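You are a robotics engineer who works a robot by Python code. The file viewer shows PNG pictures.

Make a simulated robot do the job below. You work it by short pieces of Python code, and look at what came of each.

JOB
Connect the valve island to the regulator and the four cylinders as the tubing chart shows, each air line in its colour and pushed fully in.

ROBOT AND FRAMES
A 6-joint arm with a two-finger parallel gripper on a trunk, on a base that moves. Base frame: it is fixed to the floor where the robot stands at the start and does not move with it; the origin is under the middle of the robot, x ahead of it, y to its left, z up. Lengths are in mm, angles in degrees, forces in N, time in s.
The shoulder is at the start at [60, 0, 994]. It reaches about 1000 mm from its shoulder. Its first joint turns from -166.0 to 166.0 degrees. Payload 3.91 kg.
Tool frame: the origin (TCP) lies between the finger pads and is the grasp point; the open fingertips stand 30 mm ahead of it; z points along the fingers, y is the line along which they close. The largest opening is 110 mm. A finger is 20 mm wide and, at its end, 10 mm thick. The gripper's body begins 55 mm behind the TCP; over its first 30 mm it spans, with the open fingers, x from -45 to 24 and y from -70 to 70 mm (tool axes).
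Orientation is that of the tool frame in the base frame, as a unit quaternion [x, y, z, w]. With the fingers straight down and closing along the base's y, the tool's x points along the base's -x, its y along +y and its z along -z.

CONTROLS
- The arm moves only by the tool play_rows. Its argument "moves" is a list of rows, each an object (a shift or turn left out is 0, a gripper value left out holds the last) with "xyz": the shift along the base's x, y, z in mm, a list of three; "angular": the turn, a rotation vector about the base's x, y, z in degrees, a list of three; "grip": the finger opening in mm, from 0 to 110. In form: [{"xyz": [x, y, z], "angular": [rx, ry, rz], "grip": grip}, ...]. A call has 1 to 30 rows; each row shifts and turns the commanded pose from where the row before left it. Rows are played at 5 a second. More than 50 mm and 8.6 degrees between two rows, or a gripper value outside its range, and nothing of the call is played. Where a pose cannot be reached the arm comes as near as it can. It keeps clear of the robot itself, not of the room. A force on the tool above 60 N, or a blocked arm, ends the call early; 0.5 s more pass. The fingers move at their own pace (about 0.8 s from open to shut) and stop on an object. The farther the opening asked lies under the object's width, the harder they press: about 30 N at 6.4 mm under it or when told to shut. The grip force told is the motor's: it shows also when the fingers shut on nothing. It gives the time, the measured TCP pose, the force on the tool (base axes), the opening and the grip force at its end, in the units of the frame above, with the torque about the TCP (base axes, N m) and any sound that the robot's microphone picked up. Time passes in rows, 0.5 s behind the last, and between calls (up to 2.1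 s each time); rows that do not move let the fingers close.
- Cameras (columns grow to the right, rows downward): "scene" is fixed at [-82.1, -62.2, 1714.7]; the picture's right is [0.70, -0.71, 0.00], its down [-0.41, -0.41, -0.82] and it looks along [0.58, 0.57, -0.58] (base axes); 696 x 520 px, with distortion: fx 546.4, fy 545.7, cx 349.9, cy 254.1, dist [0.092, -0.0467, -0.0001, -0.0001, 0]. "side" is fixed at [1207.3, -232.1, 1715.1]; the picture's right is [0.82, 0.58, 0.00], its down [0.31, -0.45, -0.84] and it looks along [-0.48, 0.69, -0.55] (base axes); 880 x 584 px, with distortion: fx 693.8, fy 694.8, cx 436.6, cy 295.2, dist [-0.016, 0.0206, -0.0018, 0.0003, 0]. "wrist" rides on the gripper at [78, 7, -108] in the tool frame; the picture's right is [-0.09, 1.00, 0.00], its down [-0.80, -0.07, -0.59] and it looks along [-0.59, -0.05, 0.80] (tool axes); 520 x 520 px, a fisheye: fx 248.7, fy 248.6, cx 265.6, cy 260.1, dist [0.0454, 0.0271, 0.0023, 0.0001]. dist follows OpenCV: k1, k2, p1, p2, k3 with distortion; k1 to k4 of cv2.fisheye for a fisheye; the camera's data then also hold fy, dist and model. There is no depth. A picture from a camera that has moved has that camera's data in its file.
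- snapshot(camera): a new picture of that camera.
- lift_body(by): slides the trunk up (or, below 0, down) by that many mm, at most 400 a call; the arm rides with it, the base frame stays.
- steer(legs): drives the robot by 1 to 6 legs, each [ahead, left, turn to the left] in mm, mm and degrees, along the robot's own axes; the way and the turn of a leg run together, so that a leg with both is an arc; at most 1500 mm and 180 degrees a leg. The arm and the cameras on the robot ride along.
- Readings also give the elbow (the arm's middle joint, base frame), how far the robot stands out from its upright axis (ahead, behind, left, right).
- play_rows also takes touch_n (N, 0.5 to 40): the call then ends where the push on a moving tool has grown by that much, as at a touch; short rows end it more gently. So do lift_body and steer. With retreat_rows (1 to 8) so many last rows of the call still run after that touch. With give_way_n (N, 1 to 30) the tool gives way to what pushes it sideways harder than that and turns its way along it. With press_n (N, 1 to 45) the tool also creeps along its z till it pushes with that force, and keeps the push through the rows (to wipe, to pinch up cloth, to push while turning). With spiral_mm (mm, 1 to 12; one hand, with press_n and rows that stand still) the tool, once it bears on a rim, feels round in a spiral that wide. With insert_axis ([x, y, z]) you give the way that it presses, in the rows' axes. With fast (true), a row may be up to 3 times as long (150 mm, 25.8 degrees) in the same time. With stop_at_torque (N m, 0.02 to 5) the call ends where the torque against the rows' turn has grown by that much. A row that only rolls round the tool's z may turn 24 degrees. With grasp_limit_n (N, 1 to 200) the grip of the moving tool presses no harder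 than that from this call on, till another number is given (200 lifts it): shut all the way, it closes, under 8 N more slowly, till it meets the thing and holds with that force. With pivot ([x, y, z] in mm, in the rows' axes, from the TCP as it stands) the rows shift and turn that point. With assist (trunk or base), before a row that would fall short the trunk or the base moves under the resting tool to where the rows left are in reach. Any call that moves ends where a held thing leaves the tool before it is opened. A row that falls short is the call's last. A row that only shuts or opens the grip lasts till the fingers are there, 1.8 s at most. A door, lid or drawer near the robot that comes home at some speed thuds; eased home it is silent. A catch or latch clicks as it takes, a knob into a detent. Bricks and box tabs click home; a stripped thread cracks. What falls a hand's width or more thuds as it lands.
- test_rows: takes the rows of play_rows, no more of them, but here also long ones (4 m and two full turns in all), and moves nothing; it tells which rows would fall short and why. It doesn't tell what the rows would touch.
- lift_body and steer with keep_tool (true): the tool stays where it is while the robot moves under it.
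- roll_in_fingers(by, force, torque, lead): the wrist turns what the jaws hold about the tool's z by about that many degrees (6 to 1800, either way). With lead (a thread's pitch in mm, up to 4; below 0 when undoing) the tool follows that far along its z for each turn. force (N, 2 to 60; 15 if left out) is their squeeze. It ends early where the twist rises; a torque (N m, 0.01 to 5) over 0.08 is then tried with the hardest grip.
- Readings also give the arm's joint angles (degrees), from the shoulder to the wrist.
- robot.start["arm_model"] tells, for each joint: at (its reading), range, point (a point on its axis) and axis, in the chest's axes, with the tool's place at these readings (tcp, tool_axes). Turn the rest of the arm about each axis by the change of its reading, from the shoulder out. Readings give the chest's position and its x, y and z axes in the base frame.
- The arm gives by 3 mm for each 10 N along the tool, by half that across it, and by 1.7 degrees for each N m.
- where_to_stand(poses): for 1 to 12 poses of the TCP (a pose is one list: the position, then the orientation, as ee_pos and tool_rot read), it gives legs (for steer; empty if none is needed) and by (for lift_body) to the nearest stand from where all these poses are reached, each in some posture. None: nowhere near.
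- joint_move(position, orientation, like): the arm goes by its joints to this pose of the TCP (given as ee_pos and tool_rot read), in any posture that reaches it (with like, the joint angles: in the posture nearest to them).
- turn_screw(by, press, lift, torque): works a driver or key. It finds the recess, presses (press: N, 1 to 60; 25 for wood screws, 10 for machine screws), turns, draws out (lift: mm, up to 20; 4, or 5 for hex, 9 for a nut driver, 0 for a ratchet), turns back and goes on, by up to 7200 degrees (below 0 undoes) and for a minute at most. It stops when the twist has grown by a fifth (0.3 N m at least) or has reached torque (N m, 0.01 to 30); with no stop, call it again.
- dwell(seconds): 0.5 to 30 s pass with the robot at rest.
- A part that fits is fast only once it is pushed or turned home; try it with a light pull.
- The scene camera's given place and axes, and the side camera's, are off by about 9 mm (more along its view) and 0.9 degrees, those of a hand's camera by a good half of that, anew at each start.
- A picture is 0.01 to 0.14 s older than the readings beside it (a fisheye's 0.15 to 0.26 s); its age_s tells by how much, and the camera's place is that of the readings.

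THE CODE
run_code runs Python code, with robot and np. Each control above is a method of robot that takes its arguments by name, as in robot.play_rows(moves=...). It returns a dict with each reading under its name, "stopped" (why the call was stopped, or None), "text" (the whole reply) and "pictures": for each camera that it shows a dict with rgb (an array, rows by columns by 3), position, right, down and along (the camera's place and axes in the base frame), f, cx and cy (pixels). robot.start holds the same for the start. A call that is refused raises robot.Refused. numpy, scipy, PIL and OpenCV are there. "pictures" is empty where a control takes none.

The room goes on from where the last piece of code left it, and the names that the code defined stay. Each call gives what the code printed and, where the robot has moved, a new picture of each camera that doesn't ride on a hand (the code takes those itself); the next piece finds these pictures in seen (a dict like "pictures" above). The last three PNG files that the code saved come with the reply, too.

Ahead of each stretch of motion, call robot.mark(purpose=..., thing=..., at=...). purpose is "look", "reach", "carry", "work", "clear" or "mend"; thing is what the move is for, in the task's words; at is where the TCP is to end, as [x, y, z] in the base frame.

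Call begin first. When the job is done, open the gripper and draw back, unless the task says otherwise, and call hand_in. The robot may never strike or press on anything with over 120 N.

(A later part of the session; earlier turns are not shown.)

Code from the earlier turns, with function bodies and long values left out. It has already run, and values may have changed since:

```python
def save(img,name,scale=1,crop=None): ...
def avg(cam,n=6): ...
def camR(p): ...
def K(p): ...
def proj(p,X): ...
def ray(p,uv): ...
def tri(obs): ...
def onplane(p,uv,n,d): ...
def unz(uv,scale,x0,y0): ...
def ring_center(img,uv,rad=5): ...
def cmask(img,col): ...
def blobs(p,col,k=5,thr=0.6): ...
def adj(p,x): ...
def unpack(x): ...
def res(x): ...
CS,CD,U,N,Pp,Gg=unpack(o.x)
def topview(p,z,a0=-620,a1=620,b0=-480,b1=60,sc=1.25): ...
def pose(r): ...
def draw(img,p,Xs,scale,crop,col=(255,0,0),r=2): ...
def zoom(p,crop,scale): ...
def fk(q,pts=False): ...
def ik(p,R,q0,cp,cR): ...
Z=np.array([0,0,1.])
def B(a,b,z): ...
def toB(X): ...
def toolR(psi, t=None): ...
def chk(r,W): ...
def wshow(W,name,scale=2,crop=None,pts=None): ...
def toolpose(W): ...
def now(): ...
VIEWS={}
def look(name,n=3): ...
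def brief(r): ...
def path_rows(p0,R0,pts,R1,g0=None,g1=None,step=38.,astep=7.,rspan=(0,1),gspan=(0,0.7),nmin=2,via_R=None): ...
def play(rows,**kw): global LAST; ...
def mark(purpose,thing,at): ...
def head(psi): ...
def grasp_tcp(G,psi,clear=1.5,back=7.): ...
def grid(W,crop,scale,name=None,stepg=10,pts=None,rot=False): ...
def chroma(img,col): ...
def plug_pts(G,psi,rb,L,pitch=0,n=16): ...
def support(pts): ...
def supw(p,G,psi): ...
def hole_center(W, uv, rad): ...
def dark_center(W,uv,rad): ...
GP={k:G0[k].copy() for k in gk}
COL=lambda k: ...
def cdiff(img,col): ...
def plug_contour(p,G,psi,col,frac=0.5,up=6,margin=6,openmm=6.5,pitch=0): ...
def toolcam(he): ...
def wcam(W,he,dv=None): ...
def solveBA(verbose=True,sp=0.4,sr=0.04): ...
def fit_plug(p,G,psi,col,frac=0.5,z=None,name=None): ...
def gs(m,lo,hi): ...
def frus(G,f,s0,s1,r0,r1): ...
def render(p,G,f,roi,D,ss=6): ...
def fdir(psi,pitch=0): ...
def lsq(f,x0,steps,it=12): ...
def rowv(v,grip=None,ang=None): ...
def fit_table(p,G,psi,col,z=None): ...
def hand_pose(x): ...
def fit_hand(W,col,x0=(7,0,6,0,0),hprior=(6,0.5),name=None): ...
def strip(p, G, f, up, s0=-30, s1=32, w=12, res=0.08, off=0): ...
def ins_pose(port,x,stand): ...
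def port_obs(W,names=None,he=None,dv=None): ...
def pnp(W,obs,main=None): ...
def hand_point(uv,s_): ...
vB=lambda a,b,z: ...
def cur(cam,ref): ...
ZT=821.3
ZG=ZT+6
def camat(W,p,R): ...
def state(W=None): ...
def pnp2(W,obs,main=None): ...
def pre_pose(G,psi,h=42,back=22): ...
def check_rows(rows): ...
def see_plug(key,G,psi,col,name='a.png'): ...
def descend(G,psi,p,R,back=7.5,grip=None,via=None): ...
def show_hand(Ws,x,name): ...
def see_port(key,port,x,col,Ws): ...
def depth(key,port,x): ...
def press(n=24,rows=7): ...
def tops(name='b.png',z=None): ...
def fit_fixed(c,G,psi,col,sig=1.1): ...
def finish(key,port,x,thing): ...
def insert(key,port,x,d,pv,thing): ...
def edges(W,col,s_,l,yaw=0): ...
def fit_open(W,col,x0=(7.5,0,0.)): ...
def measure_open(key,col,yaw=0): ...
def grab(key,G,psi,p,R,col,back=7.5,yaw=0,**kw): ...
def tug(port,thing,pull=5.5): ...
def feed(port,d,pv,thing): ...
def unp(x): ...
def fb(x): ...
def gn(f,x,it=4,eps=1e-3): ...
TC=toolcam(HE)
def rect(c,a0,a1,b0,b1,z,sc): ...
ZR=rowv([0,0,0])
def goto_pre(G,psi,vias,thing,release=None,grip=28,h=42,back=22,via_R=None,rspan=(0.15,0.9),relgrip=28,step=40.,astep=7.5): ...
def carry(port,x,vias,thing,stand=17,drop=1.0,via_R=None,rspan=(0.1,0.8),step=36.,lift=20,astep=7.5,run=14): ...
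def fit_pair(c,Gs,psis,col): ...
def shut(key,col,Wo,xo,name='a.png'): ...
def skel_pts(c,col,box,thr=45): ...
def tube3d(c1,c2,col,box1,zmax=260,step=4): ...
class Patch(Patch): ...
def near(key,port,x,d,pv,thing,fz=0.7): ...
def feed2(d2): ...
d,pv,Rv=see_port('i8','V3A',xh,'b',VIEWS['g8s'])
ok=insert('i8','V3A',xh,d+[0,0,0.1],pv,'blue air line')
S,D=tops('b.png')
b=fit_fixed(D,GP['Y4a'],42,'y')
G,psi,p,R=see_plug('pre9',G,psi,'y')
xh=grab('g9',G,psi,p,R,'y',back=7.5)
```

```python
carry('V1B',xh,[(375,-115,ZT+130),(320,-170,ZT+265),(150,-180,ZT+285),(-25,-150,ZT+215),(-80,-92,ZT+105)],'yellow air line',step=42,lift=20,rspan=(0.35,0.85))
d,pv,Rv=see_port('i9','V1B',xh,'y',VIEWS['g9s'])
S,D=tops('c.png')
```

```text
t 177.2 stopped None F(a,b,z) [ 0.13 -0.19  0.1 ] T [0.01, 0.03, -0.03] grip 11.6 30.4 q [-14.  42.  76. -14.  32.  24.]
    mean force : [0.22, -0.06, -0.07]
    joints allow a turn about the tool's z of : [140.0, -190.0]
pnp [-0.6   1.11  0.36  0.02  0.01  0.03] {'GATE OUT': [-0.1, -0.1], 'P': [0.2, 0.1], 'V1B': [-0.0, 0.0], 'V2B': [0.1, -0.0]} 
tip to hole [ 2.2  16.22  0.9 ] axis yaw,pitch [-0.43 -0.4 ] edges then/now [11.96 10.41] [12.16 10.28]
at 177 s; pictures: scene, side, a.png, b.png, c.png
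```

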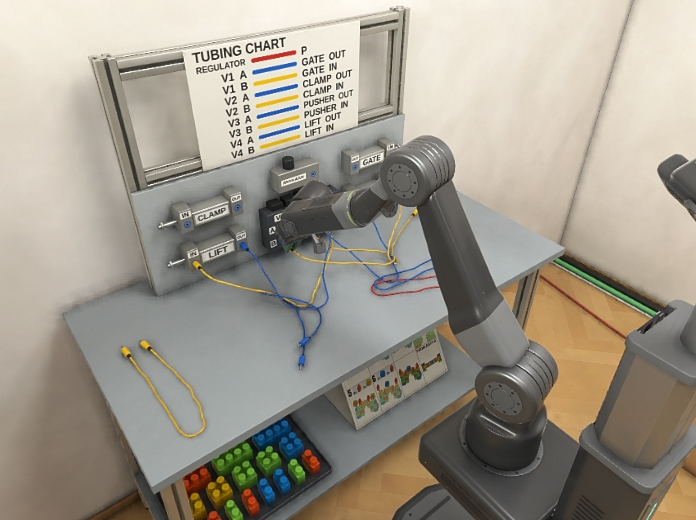

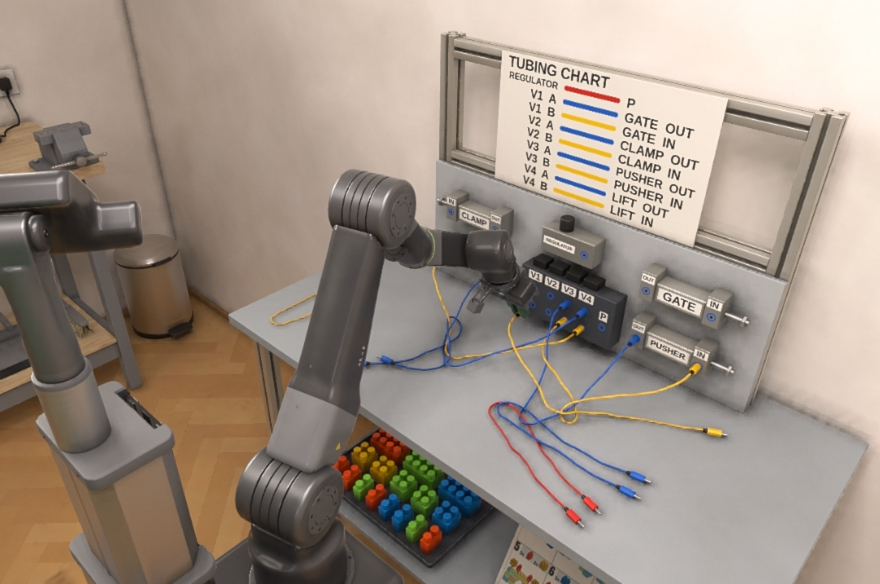

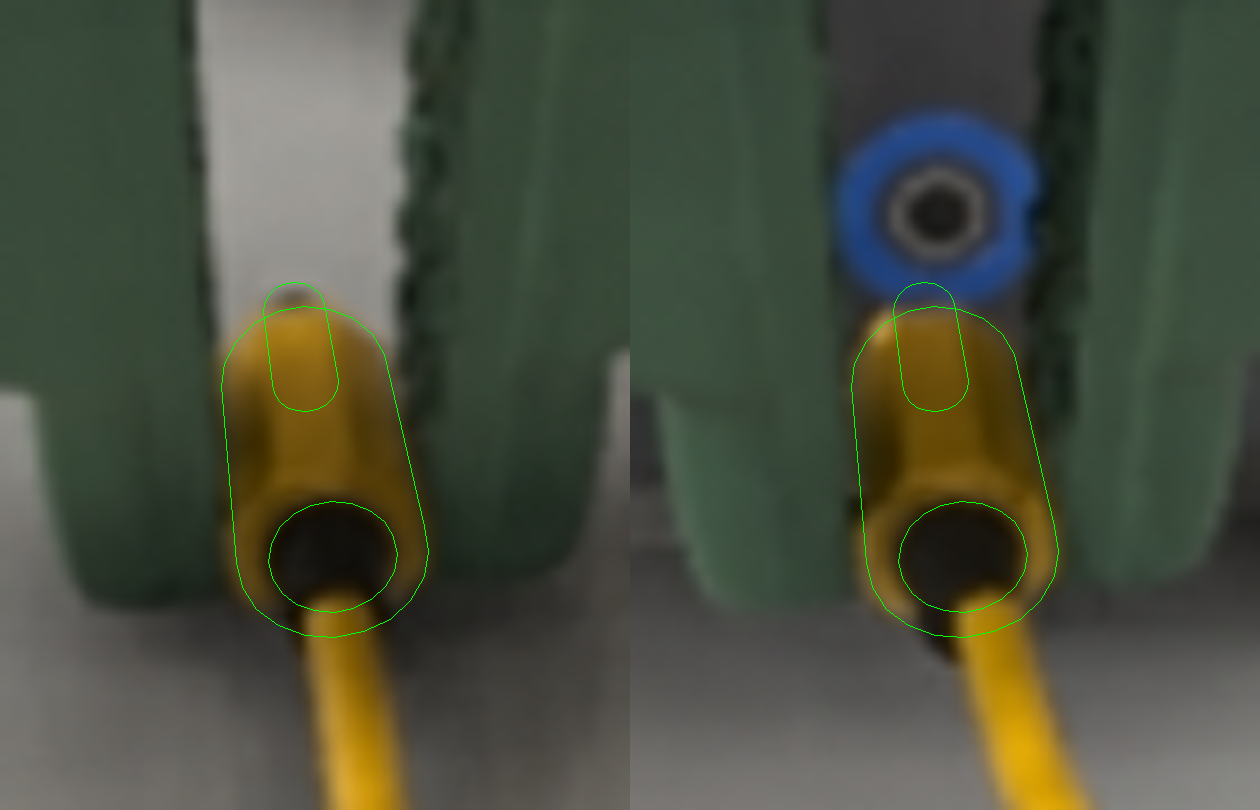

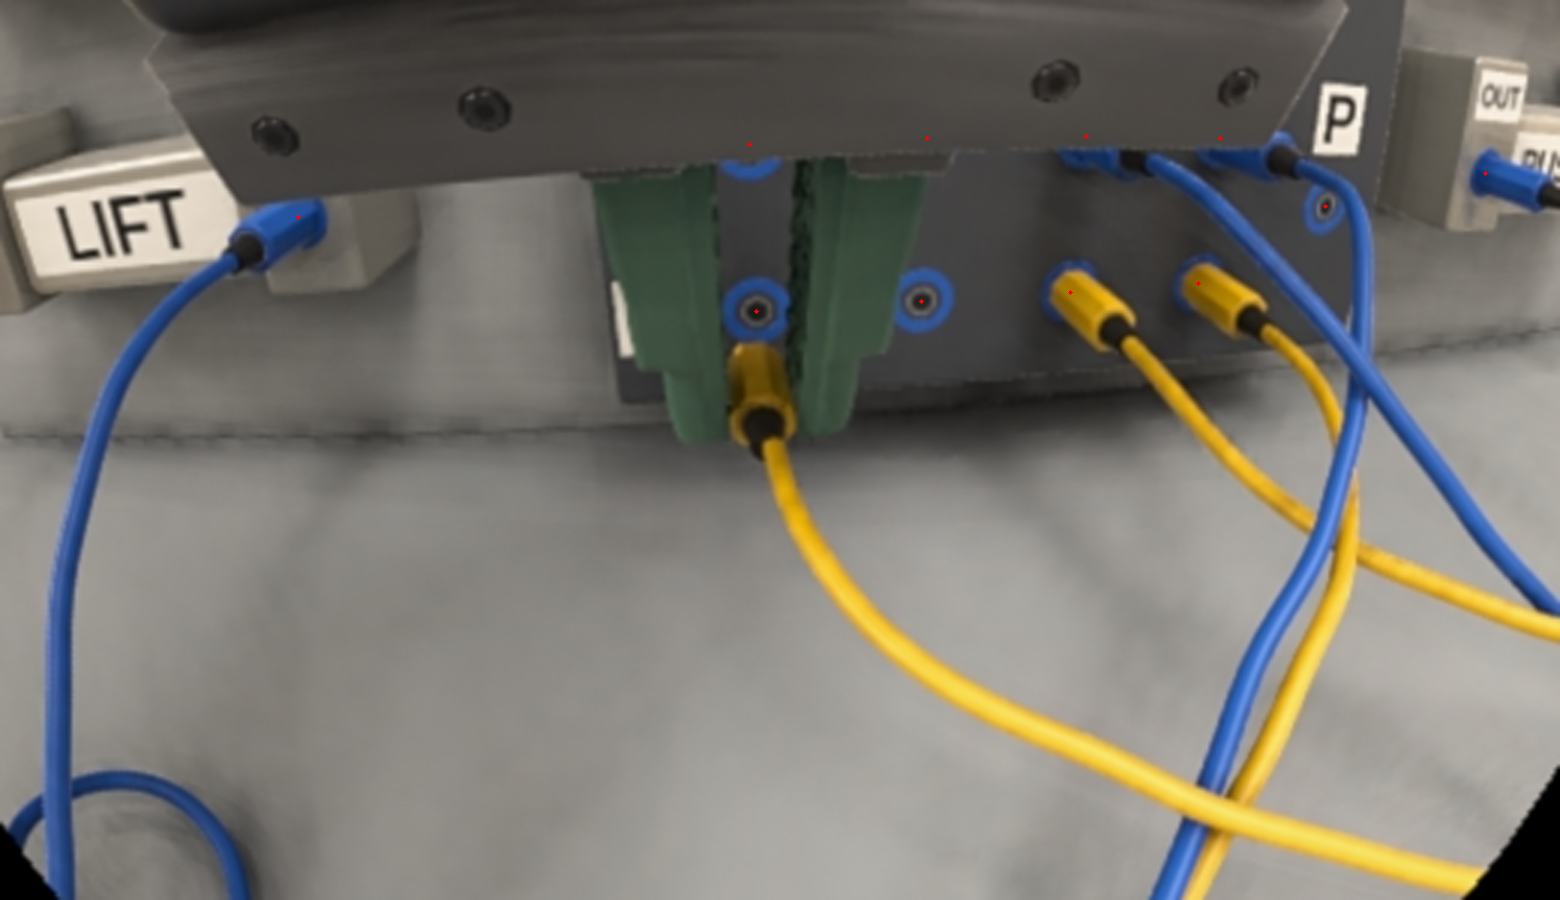

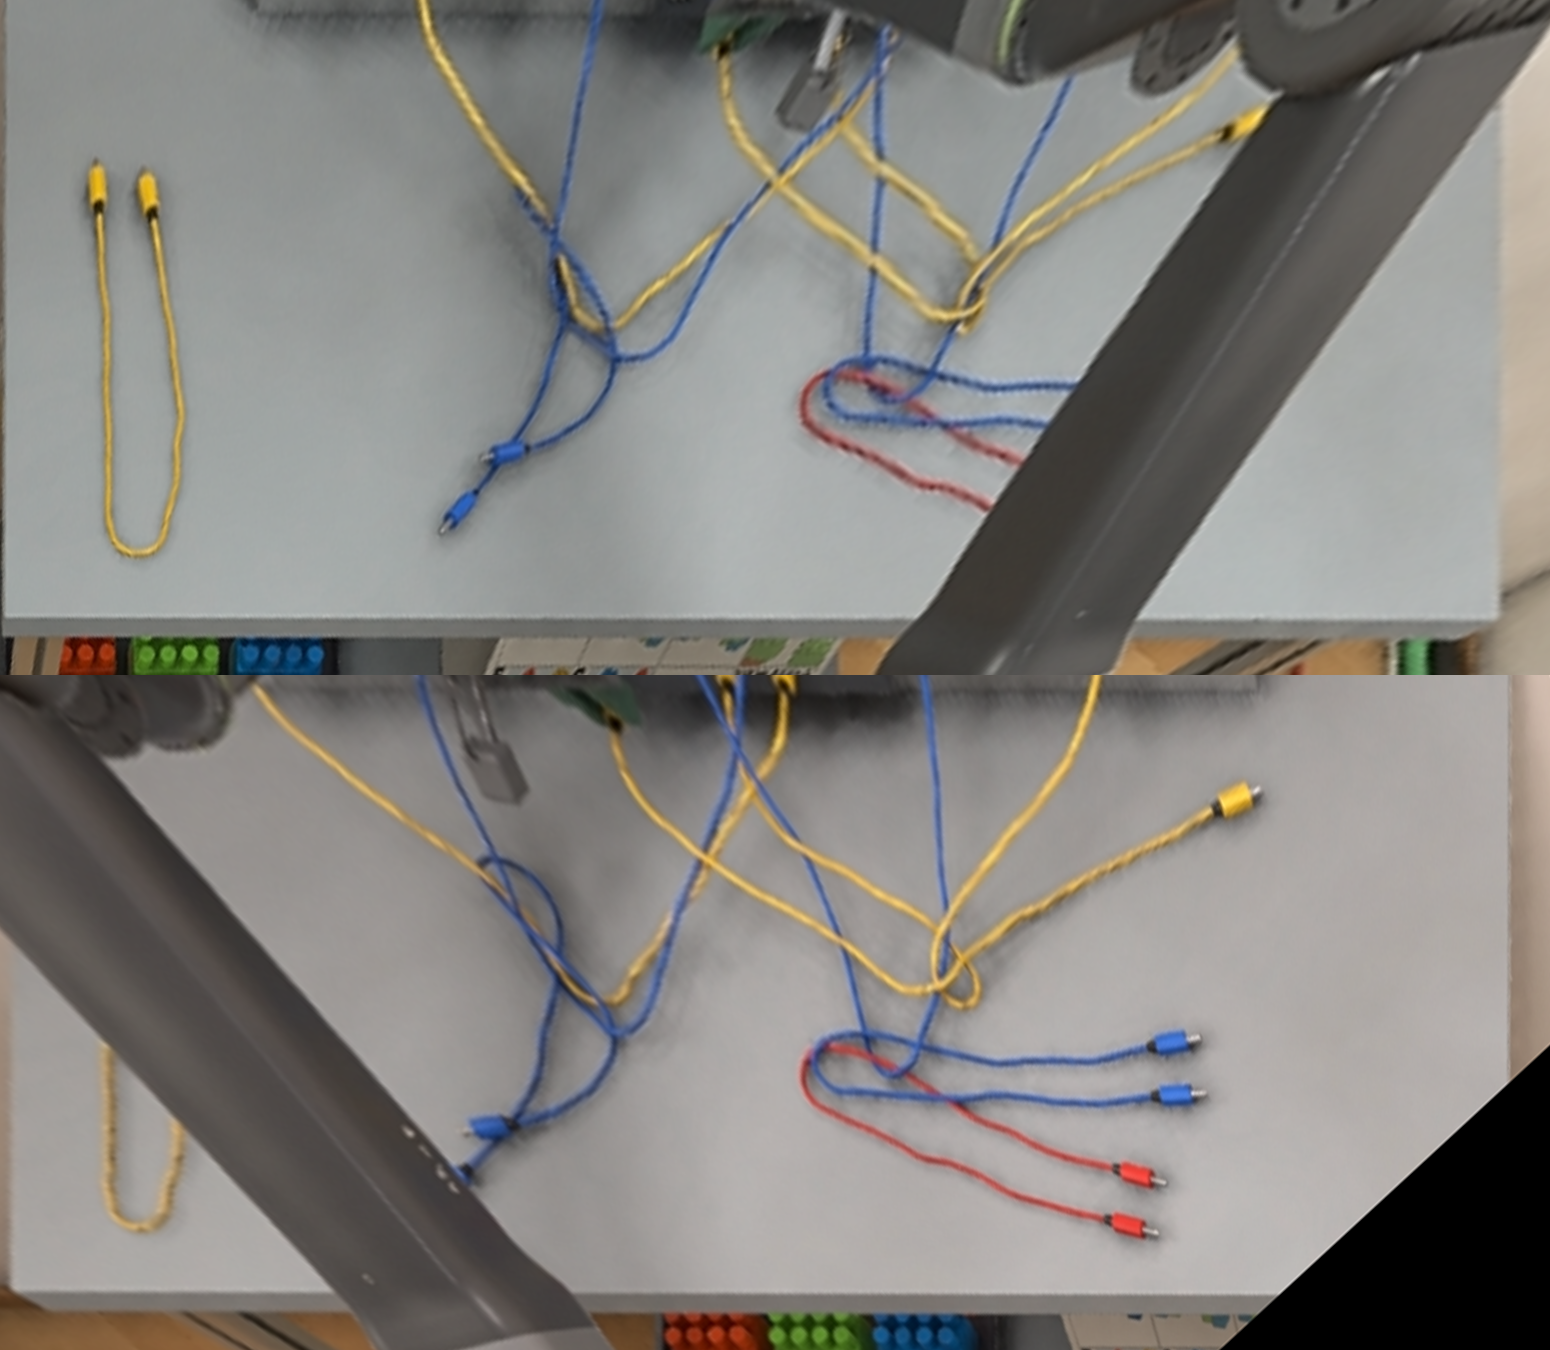

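```python
ok=insert('i9','V1B',xh,d+[0,0,0.0],pv,'yellow air line'); print(ok)
S,D=tops('b.png')
a=fit_fixed(D,B(368,-40,ZG),-65,'y'); print(toB(a[0]),a[1:])
```

```text
t 179.8 stopped stopped in row 10: the force on the tool changed by as much as was asked; the commanded pose now lies on the row's line, as far along as the tool got F(a,b,z) [-0.32  1.67  1.5 ] T [0.11, 0.0, 0.01] grip 11.6 29.6 q [-14.  44.  71. -13.  34.  22.]
    joints allow a turn about the tool's z of : [150.0, -190.0]
    stopped in row 10 : the force on the tool changed by as much as was asked; the commanded pose now lies on the row's line, as far along as the tool got
   tip vs hole [0.07 5.9  0.68] ['REG', 'P', 'V1A', 'V2B']
t 181.3 stopped None F(a,b,z) [ -1.68 -22.61   2.9 ] T [-0.39, 0.11, 0.07] grip 11.6 30.0 q [-14.  45.  69. -12.  37.  21.]
    mean force : [-2.44, -13.84, 3.68]
    joints allow a turn about the tool's z of : [150.0, -190.0]
    heard : snap
   tip vs hole [-0.19 10.88  0.54] ['REG', 'P', 'V1A', 'V2A', 'V2B']
t 182.4 stopped None F(a,b,z) [-3.25  2.5   2.1 ] T [0.08, 0.07, 0.11] grip 11.6 30.1 q [-14.  44.  71. -13.  34.  22.]
    mean force : [-3.17, 2.41, 2.55]
    joints allow a turn about the tool's z of : [150.0, -190.0]
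   tip vs hole [-0.16 11.18  0.49] ['REG', 'P', 'V1A', 'V2A', 'V2B']
False
[366.19 -46.03 827.3 ] (-65.44045823488062, 0.02118305799225087)
at 182 s; pictures: scene, side, a.png, b.png
```

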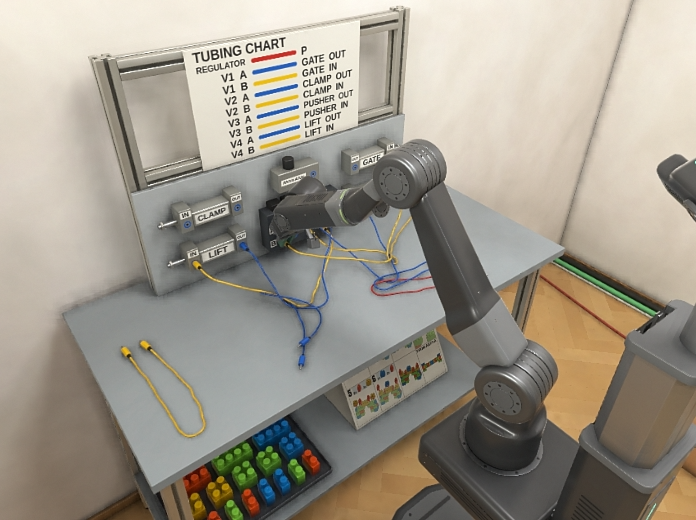

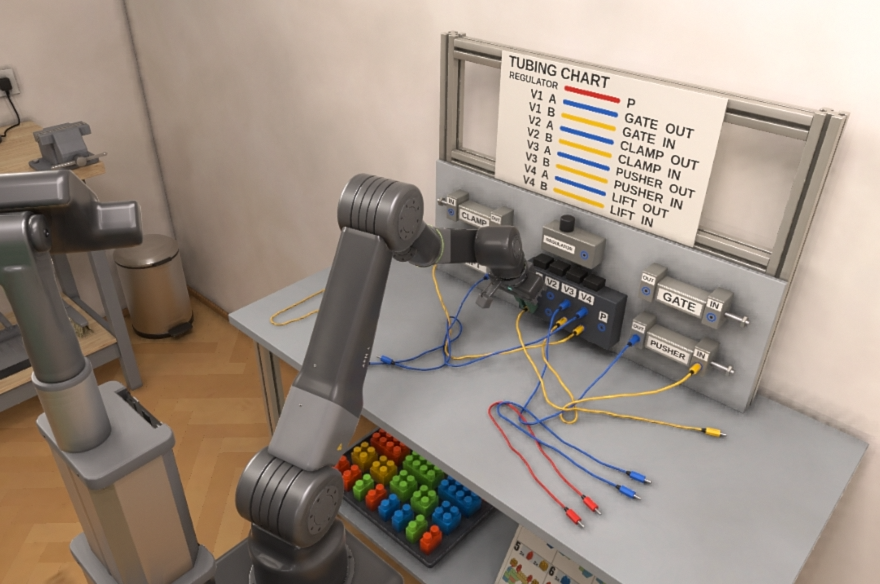

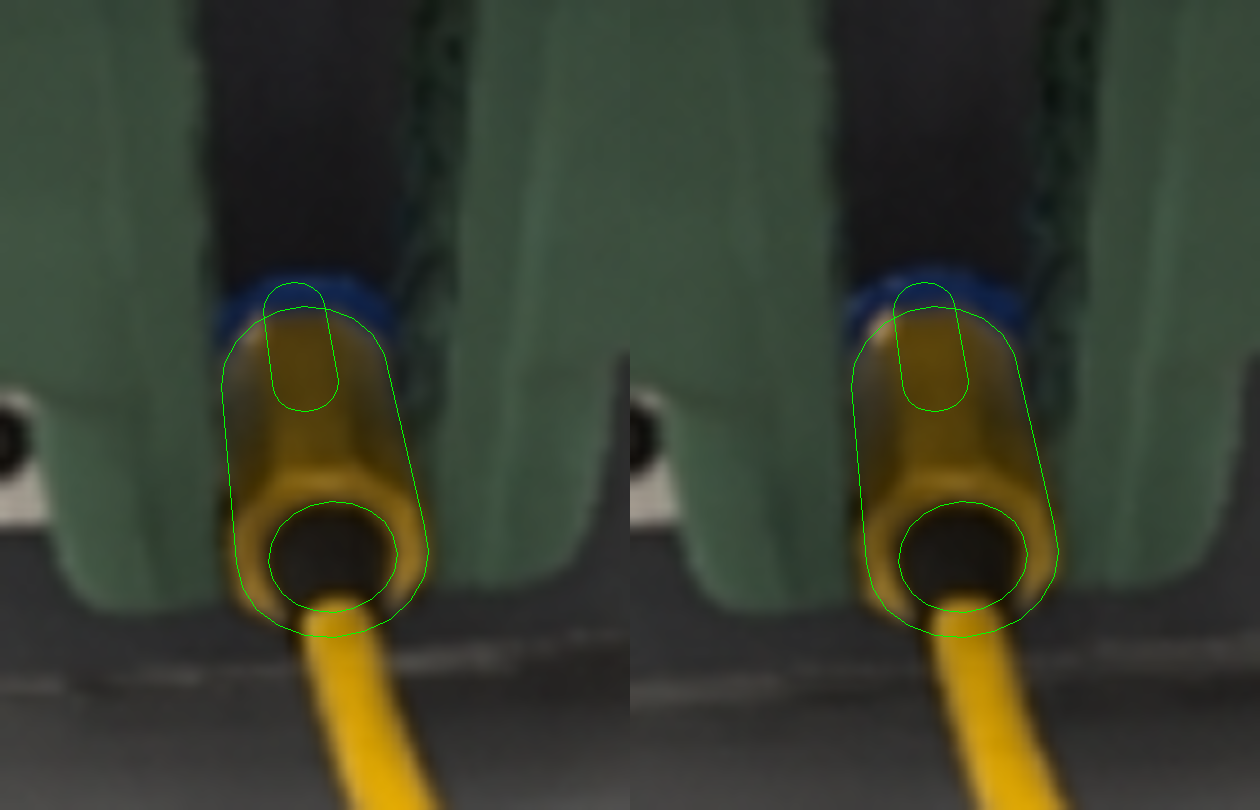

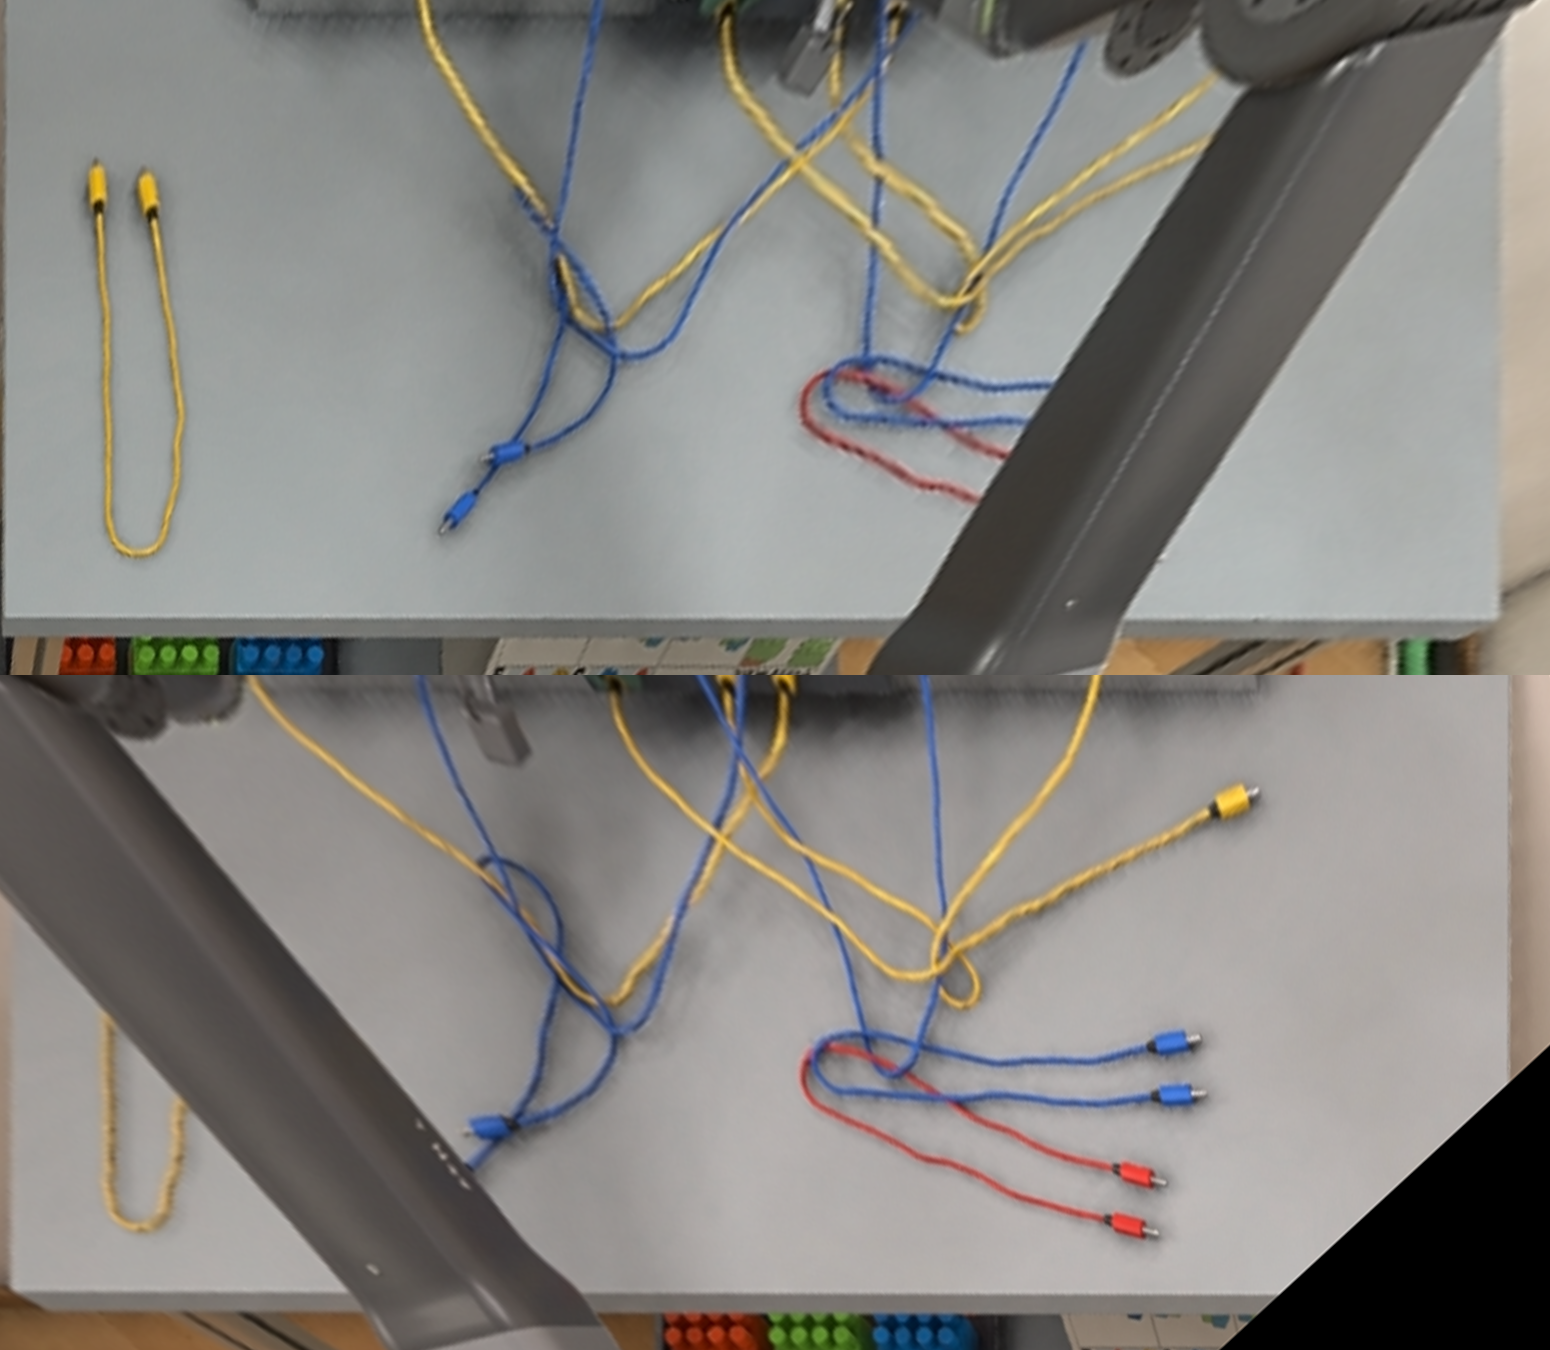

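```python
p,R=state(); mark('work','light pull on yellow air line in V1B',p)
r=play([rowv(-1.6*N),ZR,ZR]); dd=depth('i9u','V1B',xh); print(np.dot(r['mean force'],N))
for k in ('i2t','i3t','i4t','i9u'):
    if k in VIEWS: print(k,'ok')
show_hand([VIEWS[k] for k in ('i3t','i9u') if k in VIEWS],xh,'a.png')
G,psi,_=fit_fixed(D,B(366,-46,ZG),-65,'y')
for hp in (-65,-55,-50):
    pg,Rg=grasp_tcp(G,hp,clear=0,back=7.5)
    cs={n:toB(pg+Rg@np.array(v)).round(0) for n,v in dict(fl=(-45,58,-55),fr=(-45,-58,-55),bl=(24,58,-55),br=(24,-58,-55),fl2=(-45,58,-85),bl2=(24,58,-85),cam=(78,7,-108)).items()}
    print(hp,cs)
save(zoom(D,(620,280,800,460),6),'b.png')
```

```text
t 183.1 stopped None F(a,b,z) [-2.72  9.22  1.4 ] T [0.3, 0.06, 0.12] grip 11.6 29.9 q [-14.  44.  71. -14.  33.  23.]
    mean force : [-1.97, 9.13, 1.86]
    joints allow a turn about the tool's z of : [150.0, -190.0]
   tip vs hole [-0.2  10.8   0.58] ['REG', 'P', 'V1A', 'V2A', 'V2B']
8.796581917544252
i2t ok
i3t ok
i4t ok
i9u ok
-65 {'fl': array([336.,   4., 923.]), 'fr': array([ 385., -101.,  923.]), 'bl': array([283., -21., 886.]), 'br': array([ 332., -126.,  886.]), 'fl2': array([322.,  -3., 948.]), 'bl2': array([269., -27., 911.]), 'cam': array([238., -98., 902.])}
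-55 {'fl': array([328.,  -2., 923.]), 'fr': array([395., -97., 923.]), 'bl': array([280., -35., 886.]), 'br': array([ 347., -130.,  886.]), 'fl2': array([315., -11., 948.]), 'bl2': array([267., -45., 911.]), 'cam': array([ 249., -120.,  902.])}
-50 {'fl': array([324.,  -5., 923.]), 'fr': array([399., -94., 923.]), 'bl': array([280., -43., 886.]), 'br': array([ 354., -132.,  886.]), 'fl2': array([312., -16., 948.]), 'bl2': array([267., -53., 911.]), 'cam': array([ 256., -130.,  902.])}
at 183 s; pictures: scene, side, a.png, b.png
```

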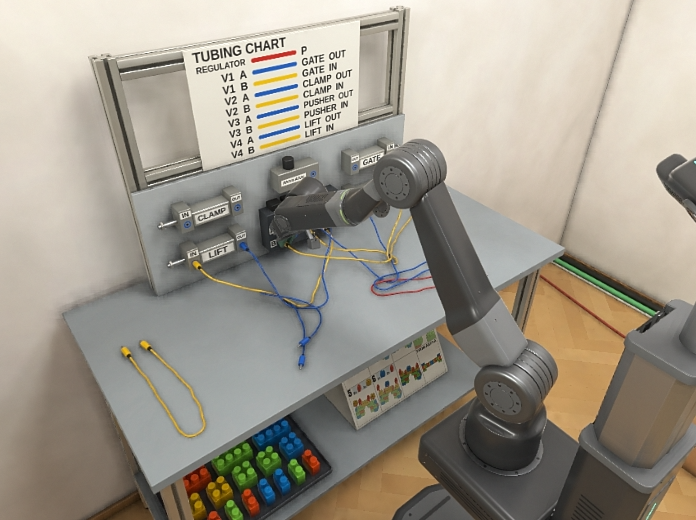

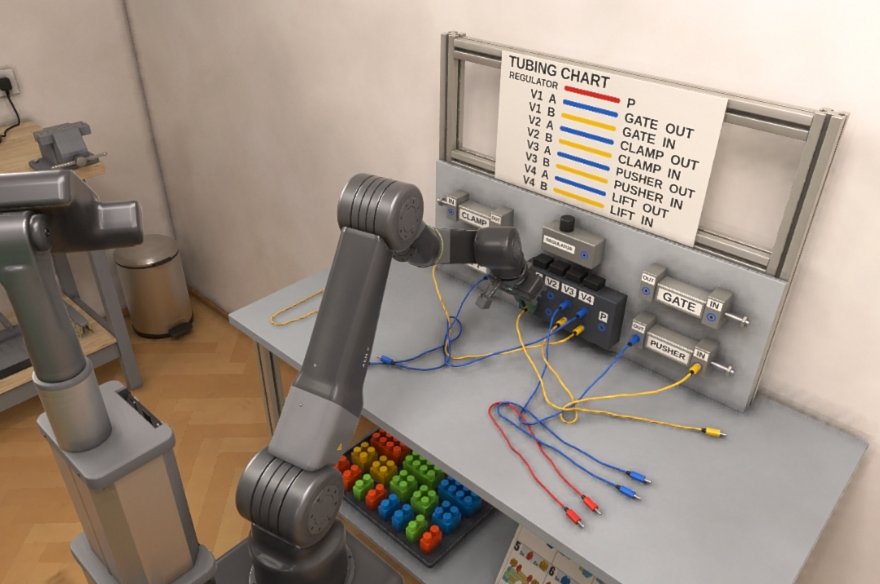

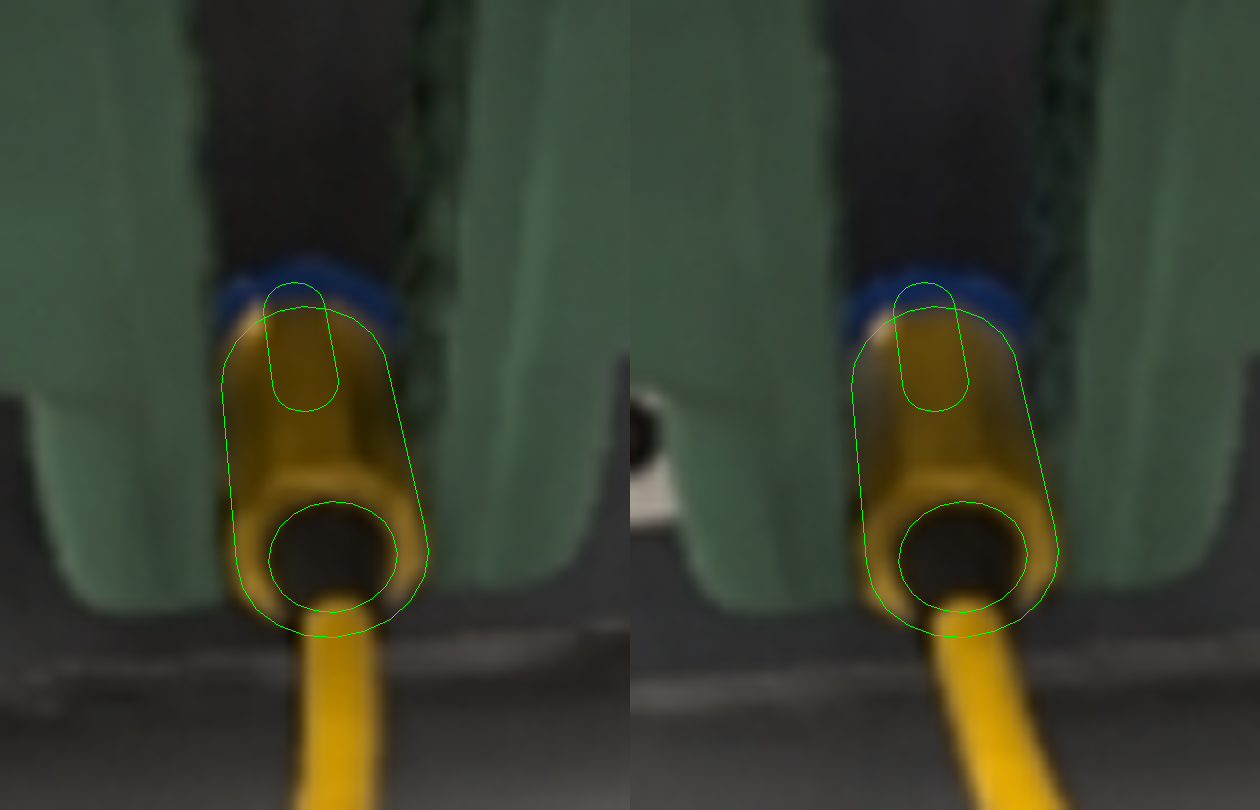

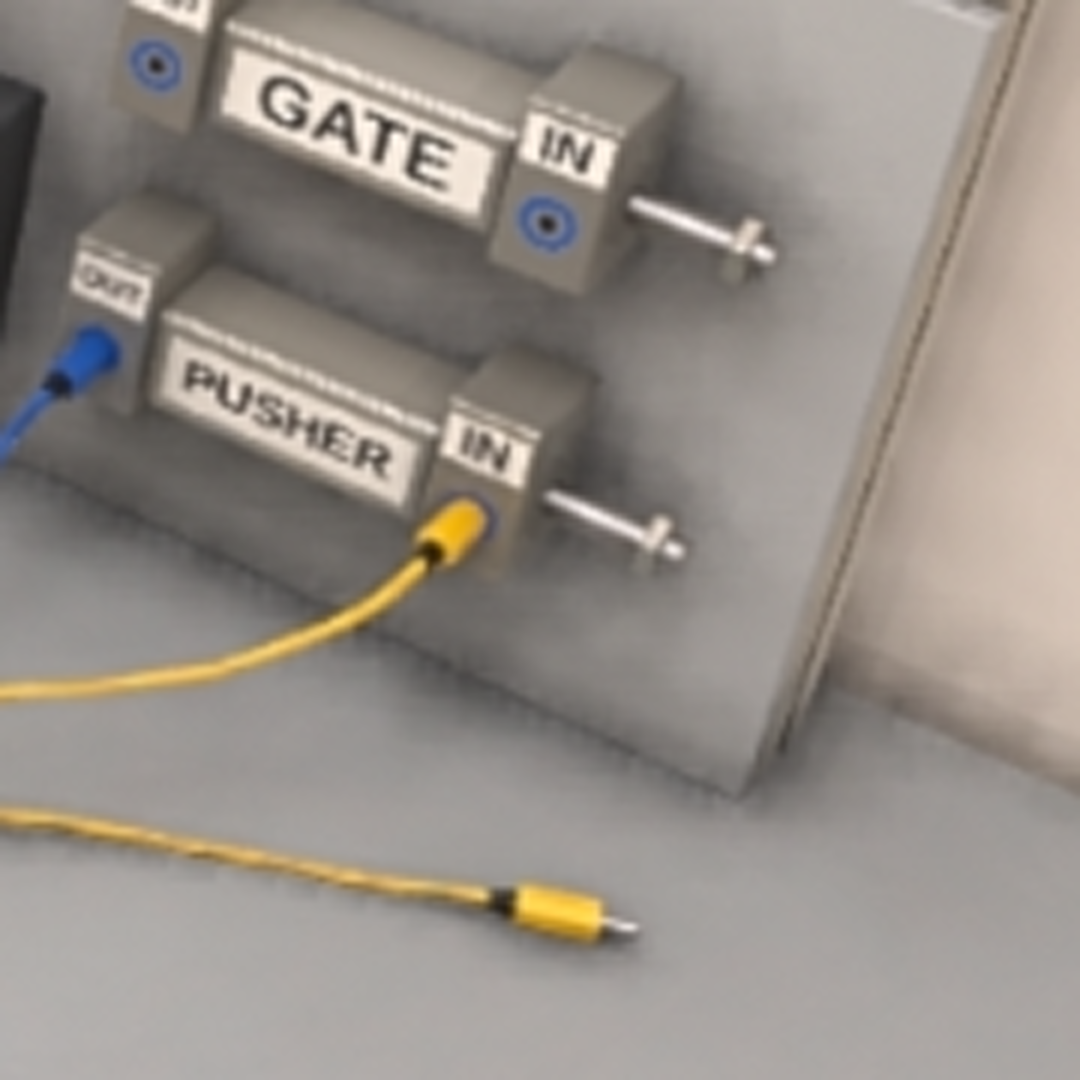

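```python
W=VIEWS['i9u']
# outline of the gripper body from the wrist picture (2x, flipped view px -> raw px)
for nm,(u,v) in dict(bl=(160,457),br=(843,415),ml=(98,360),mr=(895,320),ul=(15,175),ur=(966,150)).items():
    q=np.array([519.5-(u+.5)/2,519.5-(v+.5)/2]); r=ray(TC,q)[0]; o=TC['position']
    print(nm,[ (o+r*(x-o[0])/r[0]).round(1) for x in (14,24)])
T=tube3d(S,D,'y',(385,188,410,250),step=2); print(T.round(0))
T=tube3d(D,S,'y',(600,368,692,400),step=5); print(T.round(0))
```

```text
([ 14. ,  63. , -47.6]), array([ 24. ,  53.4, -56.9])]
br [array([ 14. , -64.2, -48.2]), array([ 24. , -52.3, -57.4])]
ml [array([ 14. ,  62.7, -69.3]), array([ 24. ,  53.2, -74.9])]
mr [array([ 14. , -63.5, -70. ]), array([ 24. , -51.8, -75.5])]
ul [array([ 14. ,  59.6, -97.4]), array([ 24. ,  50.5, -98.3])]
ur [array([ 14. , -60.8, -98.3]), array([ 24. , -49.5, -99.1])]
[[ 264.  -89.   71.]
 [ 128. -230.  189.]
 [  76. -283.  234.]
 [ 262.  -92.   70.]
 [ 125. -233.  189.]
 [  77. -283.  231.]
 [ 261.  -95.   70.]
 [ 124. -236.  189.]
 [  77. -284.  230.]
 [ 257.  -95.   68.]
 [ 123. -234.  186.]
 [  77. -282.  226.]
 [ 256.  -97.   68.]
 [ 121. -236.  186.]
 [  77. -282.  225.]
 [ 254.  -99.   68.]
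 [ 120. -238.  186.]
 [  78. -281.  223.]
 [ 251. -100.   66.]
 [ 111. -245.  190.]
 [  77. -280.  220.]
 [ 249. -101.   64.]
 [ 110. -244.  187.]
 [  77. -280.  217.]
 [ 245. -103.   63.]
 [ 110. -244.  184.]
 [  77. -277.  213.]
 [ 337.  -57.    4.]
 [ 239. -155.   90.]
 [ 124. -269.  190.]
 [ 113. -279.  199.]
 [  96. -297.  214.]
 [ 241. -107.   63.]
 [ 109. -245.  182.]
 [  78. -277.  210.]
 [ 241. -106.   61.]
 [ 108. -244.  180.]
 [  77. -276.  208.]
 [ 330.  -65.    7.]
 [ 236. -158.   89.]
 [ 124. -269.  187.]
 [ 110. -283.  199.]
 [  97. -296.  211.]
 [ 329.  -62.    4.]
 [ 236. -155.   86.]
 [ 124. -266.  184.]
 [ 109. -281.  197.]
 [  95. -294.  209.]
 [ 238. -107.   59.]
 [ 107. -244.  178.]
 [  78. -274.  204.]
 [ 236. -109.   59.]
 [ 106. -244.  177.]
 [  78. -274.  203.]
 [ 235. -109.   58.]
 [ 106. -243.  175.]
 [  77. -273.  201.]
 [ 233. -111.   58.]
 [ 101. -248.  178.]
 [  78. -272.  199.]
 [ 231. -113.   58.]
 [ 101. -249.  177.]
 [  79. -272.  197.]
 [ 316.  -70.    4.]
 [ 227. -159.   83.]
 [ 122. -263.  176.]
 [ 102. -283.  194.]
 [ 314.  -70.    3.]
 [ 225. -159.   82.]
 [ 122. -262.  174.]
 [ 101. -283.  193.]
 [ 312.  -70.    2.]
 [ 223. -159.   81.]
 [ 122. -261.  172.]
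 [  97. -285.  194.]
 [ 311.  -69.    0.]
 [ 222. -158.   80.]
 [ 121. -259.  170.]
 [  97. -284.  192.]
 [ 307.  -71.    1.]
 [ 221. -157.   78.]
 [ 121. -258.  168.]
 [  96. -284.  191.]
 [ 305.  -71.    0.]
 [ 219. -157.   77.]
 [ 121. -257.  166.]
 [  95. -282.  189.]
 [ 299.  -77.    3.]
 [ 218. -159.   77.]
 [ 122. -256.  164.]
 [  95. -283.  188.]
 [ 297.  -77.    2.]
 [ 217. -158.   75.]
 [ 121. -255.  162.]
 [  95. -282.  186.]
 [ 297.  -76.    0.]
 [ 215. -158.   74.]
 [ 121. -254.  160.]
 [  93. -282.  185.]
 [ 291.  -79.    2.]
 [ 215. -157.   72.]
 [ 121. -252.  158.]
 [  93. -280.  183.]
 [ 287.  -81.    3.]
 [ 213. -157.   71.]
 [ 120. -251.  156.]
 [  92. -280.  182.]
 [ 213. -123.   52.]
 [ 106. -236.  152.]
 [  86. -257.  171.]
 [ 211. -123.   51.]
 [ 106. -234.  150.]
 [  84. -257.  170.]
 [ 209. -125.   51.]
 [ 106. -234.  148.]
 [  82. -260.  171.]
 [ 207. -125.   50.]
 [ 106. -233.  146.]
 [  81. -260.  170.]
 [ 206. -127.   50.]
 [ 107. -232.  144.]
 [  80. -260.  169.]
 [ 205. -126.   48.]
 [ 106. -231.  142.]
 [  80. -259.  167.]
 [ -17. -361.  259.]
 [ 203. -128.   48.]
 [ 107. -230.  140.]
 [  79. -259.  166.]
 [ -17. -362.  258.]
 [ 202. -130.   48.]
 [ 107. -230.  138.]
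 [  79. -260.  165.]
 [ -17. -362.  257.]
 [ 201. -129.   46.]
 [ 107. -229.  136.]
 [  78. -260.  164.]
 [ -17. -361.  255.]
 [ 199. -131.   46.]
 [ 111. -225.  131.]
 [  81. -256.  159.]
 [ -17. -360.  253.]
 [ 197. -132.   46.]
 [ 111. -224.  129.]
 [  82. -255.  157.]
 [  75. -263.  164.]
 [ -16. -359.  251.]
 [ 196. -132.   45.]
 [ 112. -222.  126.]
 [  82. -254.  155.]
 [  73. -263.  163.]
 [ -16. -358.  249.]
 [ 256.  -98.    3.]
 [ 195. -162.   61.]
 [ 130. -228.  122.]
 [  97. -262.  153.]
 [  76. -284.  173.]
 [  -5. -368.  250.]
 [ 252. -101.    4.]
 [ 193. -162.   60.]
 [ 130. -227.  120.]
 [  97. -261.  151.]
 [  75. -284.  172.]
 [  -5. -367.  248.]
 [ 250. -101.    3.]
 [ 191. -162.   59.]
 [ 130. -225.  117.]
 [  98. -258.  148.]
 [  74. -284.  171.]
 [  -5. -365.  246.]
 [ 248. -101.    2.]
 [ 190. -160.   57.]
 [ 130. -224.  115.]
 [  97. -257.  146.]
 [  72. -283.  170.]
 [  -6. -365.  245.]
 [ 245. -104.    3.]
 [ 189. -162.   57.]
 [ 131. -222.  112.]
 [  98. -257.  144.]
 [  72. -284.  169.]
 [  -5. -364.  243.]
 [ 244. -103.    1.]
 [ 188. -161.   55.]
 [ 131. -221.  110.]
 [  98. -255.  142.]
 [  71. -284.  168.]
 [  -5. -363.  241.]
 [ 242. -106.    2.]
 [ 186. -163.   55.]
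 [ 132. -219.  107.]
 [  99. -254.  139.]
 [  69. -285.  168.]
 [  -5. -362.  239.]
 [ 241. -105.    0.]
 [ 185. -163.   54.]
 [ 133. -217.  104.]
 [  99. -253.  137.]
 [  68. -285.  167.]
 [  -6. -362.  238.]
 [ 236. -110.    3.]
 [ 183. -165.   54.]
 [ 134. -217.  102.]
 [  99. -252.  135.]
 [  67. -286.  166.]
 [ 182. -145.   42.]
 [ 123. -208.  100.]
 [  89. -243.  133.]
 [  64. -271.  158.]
 [ -15. -354.  235.]
 [ 181. -143.   40.]
 [ 122. -206.   98.]
 [  89. -242.  131.]
 [  62. -270.  157.]
 [ -15. -353.  233.]
 [ 179. -143.   39.]
 [ 123. -204.   95.]
 [  88. -241.  129.]
 [  61. -270.  156.]
 [ -15. -352.  231.]
 [ 227. -117.    5.]
 [ 178. -168.   53.]
 [ 136. -212.   94.]
 [ 101. -249.  128.]
 [  64. -288.  164.]
 [ 226. -117.    4.]
 [ 176. -168.   52.]
 [ 136. -211.   92.]
 [ 101. -248.  126.]
 [  63. -287.  163.]
 [ 224. -119.    4.]
 [ 176. -169.   51.]
 [ 137. -210.   89.]
 [ 101. -247.  124.]
 [  62. -289.  163.]
 [ 222. -119.    3.]
 [ 174. -169.   50.]
 [ 137. -209.   87.]
 [ 101. -246.  122.]
 [  60. -289.  162.]
 [ 219. -122.    4.]
 [ 174. -170.   49.]
 [ 138. -207.   84.]
 [ 101. -246.  120.]
 [  59. -290.  162.]
 [ 212. -127.    8.]
 [ 172. -170.   48.]
 [ 138. -205.   81.]
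 [ 102. -243.  117.]
 [ 170. -150.   36.]
 [ 126. -197.   80.]
 [  91. -234.  115.]
 [  55. -274.  152.]
 [ 169. -152.   36.]
 [ 128. -195.   77.]
 [  92. -234.  113.]
 [  53. -276.  152.]
 [ 167. -152.   35.]
 [ 128. -193.   74.]
 [  93. -232.  110.]
 [  52. -276.  151.]
 [ 207. -129.    6.]
 [ 167. -172.   46.]
 [ 141. -199.   72.]
 [ 103. -239.  110.]
 [ 205. -129.    5.]
 [ 166. -170.   44.]
 [ 141. -197.   69.]
 [ 102. -238.  108.]
 [ 201. -134.    8.]
 [ 166. -171.   43.]
 [ 143. -195.   66.]
 [ 103. -238.  106.]
 [ 199. -134.    7.]
 [ 164. -171.   42.]
 [ 144. -192.   62.]
 [ 102. -237.  104.]
 [ 198. -133.    5.]
 [ 162. -171.   41.]
 [ 143. -191.   60.]
 [ 102. -235.  102.]
 [ 190. -141.   11.]
 [ 162. -172.   40.]
 [ 145. -190.   57.]
 [ 102. -235.  100.]
 [ 189. -141.   10.]
 [ 160. -172.   39.]
 [ 145. -187.   54.]
 [ 103. -233.   97.]
 [ 158. -156.   29.]
 [ 134. -182.   54.]
 [  94. -225.   95.]
 [ 189. -127.    0.]
 [ 159. -159.   31.]
 [ 138. -181.   52.]
 [  97. -226.   94.]
 [ 187. -128.    0.]
 [ 157. -161.   31.]
 [ 139. -180.   49.]
 [  97. -225.   92.]
 [ 185. -131.    1.]
 [ 155. -163.   31.]
 [ 140. -180.   47.]
 [  99. -224.   89.]
 [ 183. -133.    1.]
 [ 155. -164.   30.]
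 [ 141. -178.   44.]
 [ 100. -223.   86.]
 [ 181. -135.    1.]
 [ 153. -166.   30.]
 [ 142. -178.   42.]
 [ 101. -222.   84.]
 [ 179. -154.   13.]
 [ 152. -183.   40.]
 [ 107. -230.   86.]
 [ 177. -154.   12.]
 [ 151. -182.   39.]
 [ 107. -229.   84.]
 [ 175. -156.   12.]
 [ 150. -183.   38.]
 [ 107. -229.   82.]
 [ 172. -158.   13.]
 [ 149. -182.   36.]
 [ 107. -228.   80.]
 [ 169. -161.   14.]
 [ 149. -183.   35.]
 [ 107. -227.   78.]]
[[ 261.  -92.   70.]
 [ 258.  -96.   69.]
 [ 261.  -93.   69.]
 [ 254.  -97.   66.]
 [ 246. -104.   65.]
 [ 249. -101.   65.]
 [ 242. -105.   62.]
 [ 235. -109.   59.]
 [ 239. -108.   61.]
 [ 223. -118.   57.]
 [ 238. -154.   88.]
 [ 227. -115.   57.]
 [ 230. -112.   57.]
 [ 234. -110.   58.]
 [ 213. -121.   52.]
 [ 229. -159.   85.]
 [ 218. -120.   54.]
 [ 232. -156.   85.]
 [ 203. -130.   50.]
 [ 216. -159.   76.]
 [ 208. -124.   49.]
 [ 223. -159.   80.]
 [ 201. -130.   48.]
 [ 213. -157.   72.]
 [ 205. -127.   48.]
 [ 217. -156.   74.]
 [ 198. -132.   46.]
 [ 209. -158.   69.]
 [ 189. -138.   43.]
 [ 199. -161.   64.]
 [ 193. -137.   45.]
 [ 203. -160.   66.]
 [ 183. -140.   40.]
 [ 193. -161.   59.]
 [ 187. -139.   42.]
 [ 197. -160.   61.]]
at 183 s; pictures: none, as the robot has not moved
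```

```python
HP=-40; rgt=np.cross(head(HP),Z)
goto_pre(G+6*rgt,HP,[(-70,-75,945),(30,-115,975),(220,-120,965),(335,-95,925)],'yellow air line (free end, for GATE IN)',release='yellow air line in V1 B',grip=42,relgrip=28,h=46,back=16,step=44,rspan=(0.3,0.9))
G,psi,p,R=see_plug('pre10',G,psi,'y')
wshow(VIEWS['pre10'],'b.png',2,(0,0,520,520))
```

```text
t 184.4 stopped None F(a,b,z) [ 0.25 -0.37  0.  ] T [0.0, -0.01, -0.05] grip 27.7 0.1 q [-14.  44.  71. -13.  34.  23.]
    mean force : [-0.36, 0.54, 0.28]
    joints allow a turn about the tool's z of : [150.0, -190.0]
t 188.6 stopped None F(a,b,z) [-0.59 -0.08  0.6 ] T [-0.01, 0.0, -0.01] grip 41.5 0.1 q [ 22.  50.  62. -15.  39.  28.]
    joints allow a turn about the tool's z of : [140.0, -200.0]
ports [] [0. 0. 0. 0. 0. 0.] plug [364.01 -45.84 827.3 ] -66.3 err 0.03 moved [-2.18  0.19  0.  ]
at 189 s; pictures: scene, side, a.png, b.png
```

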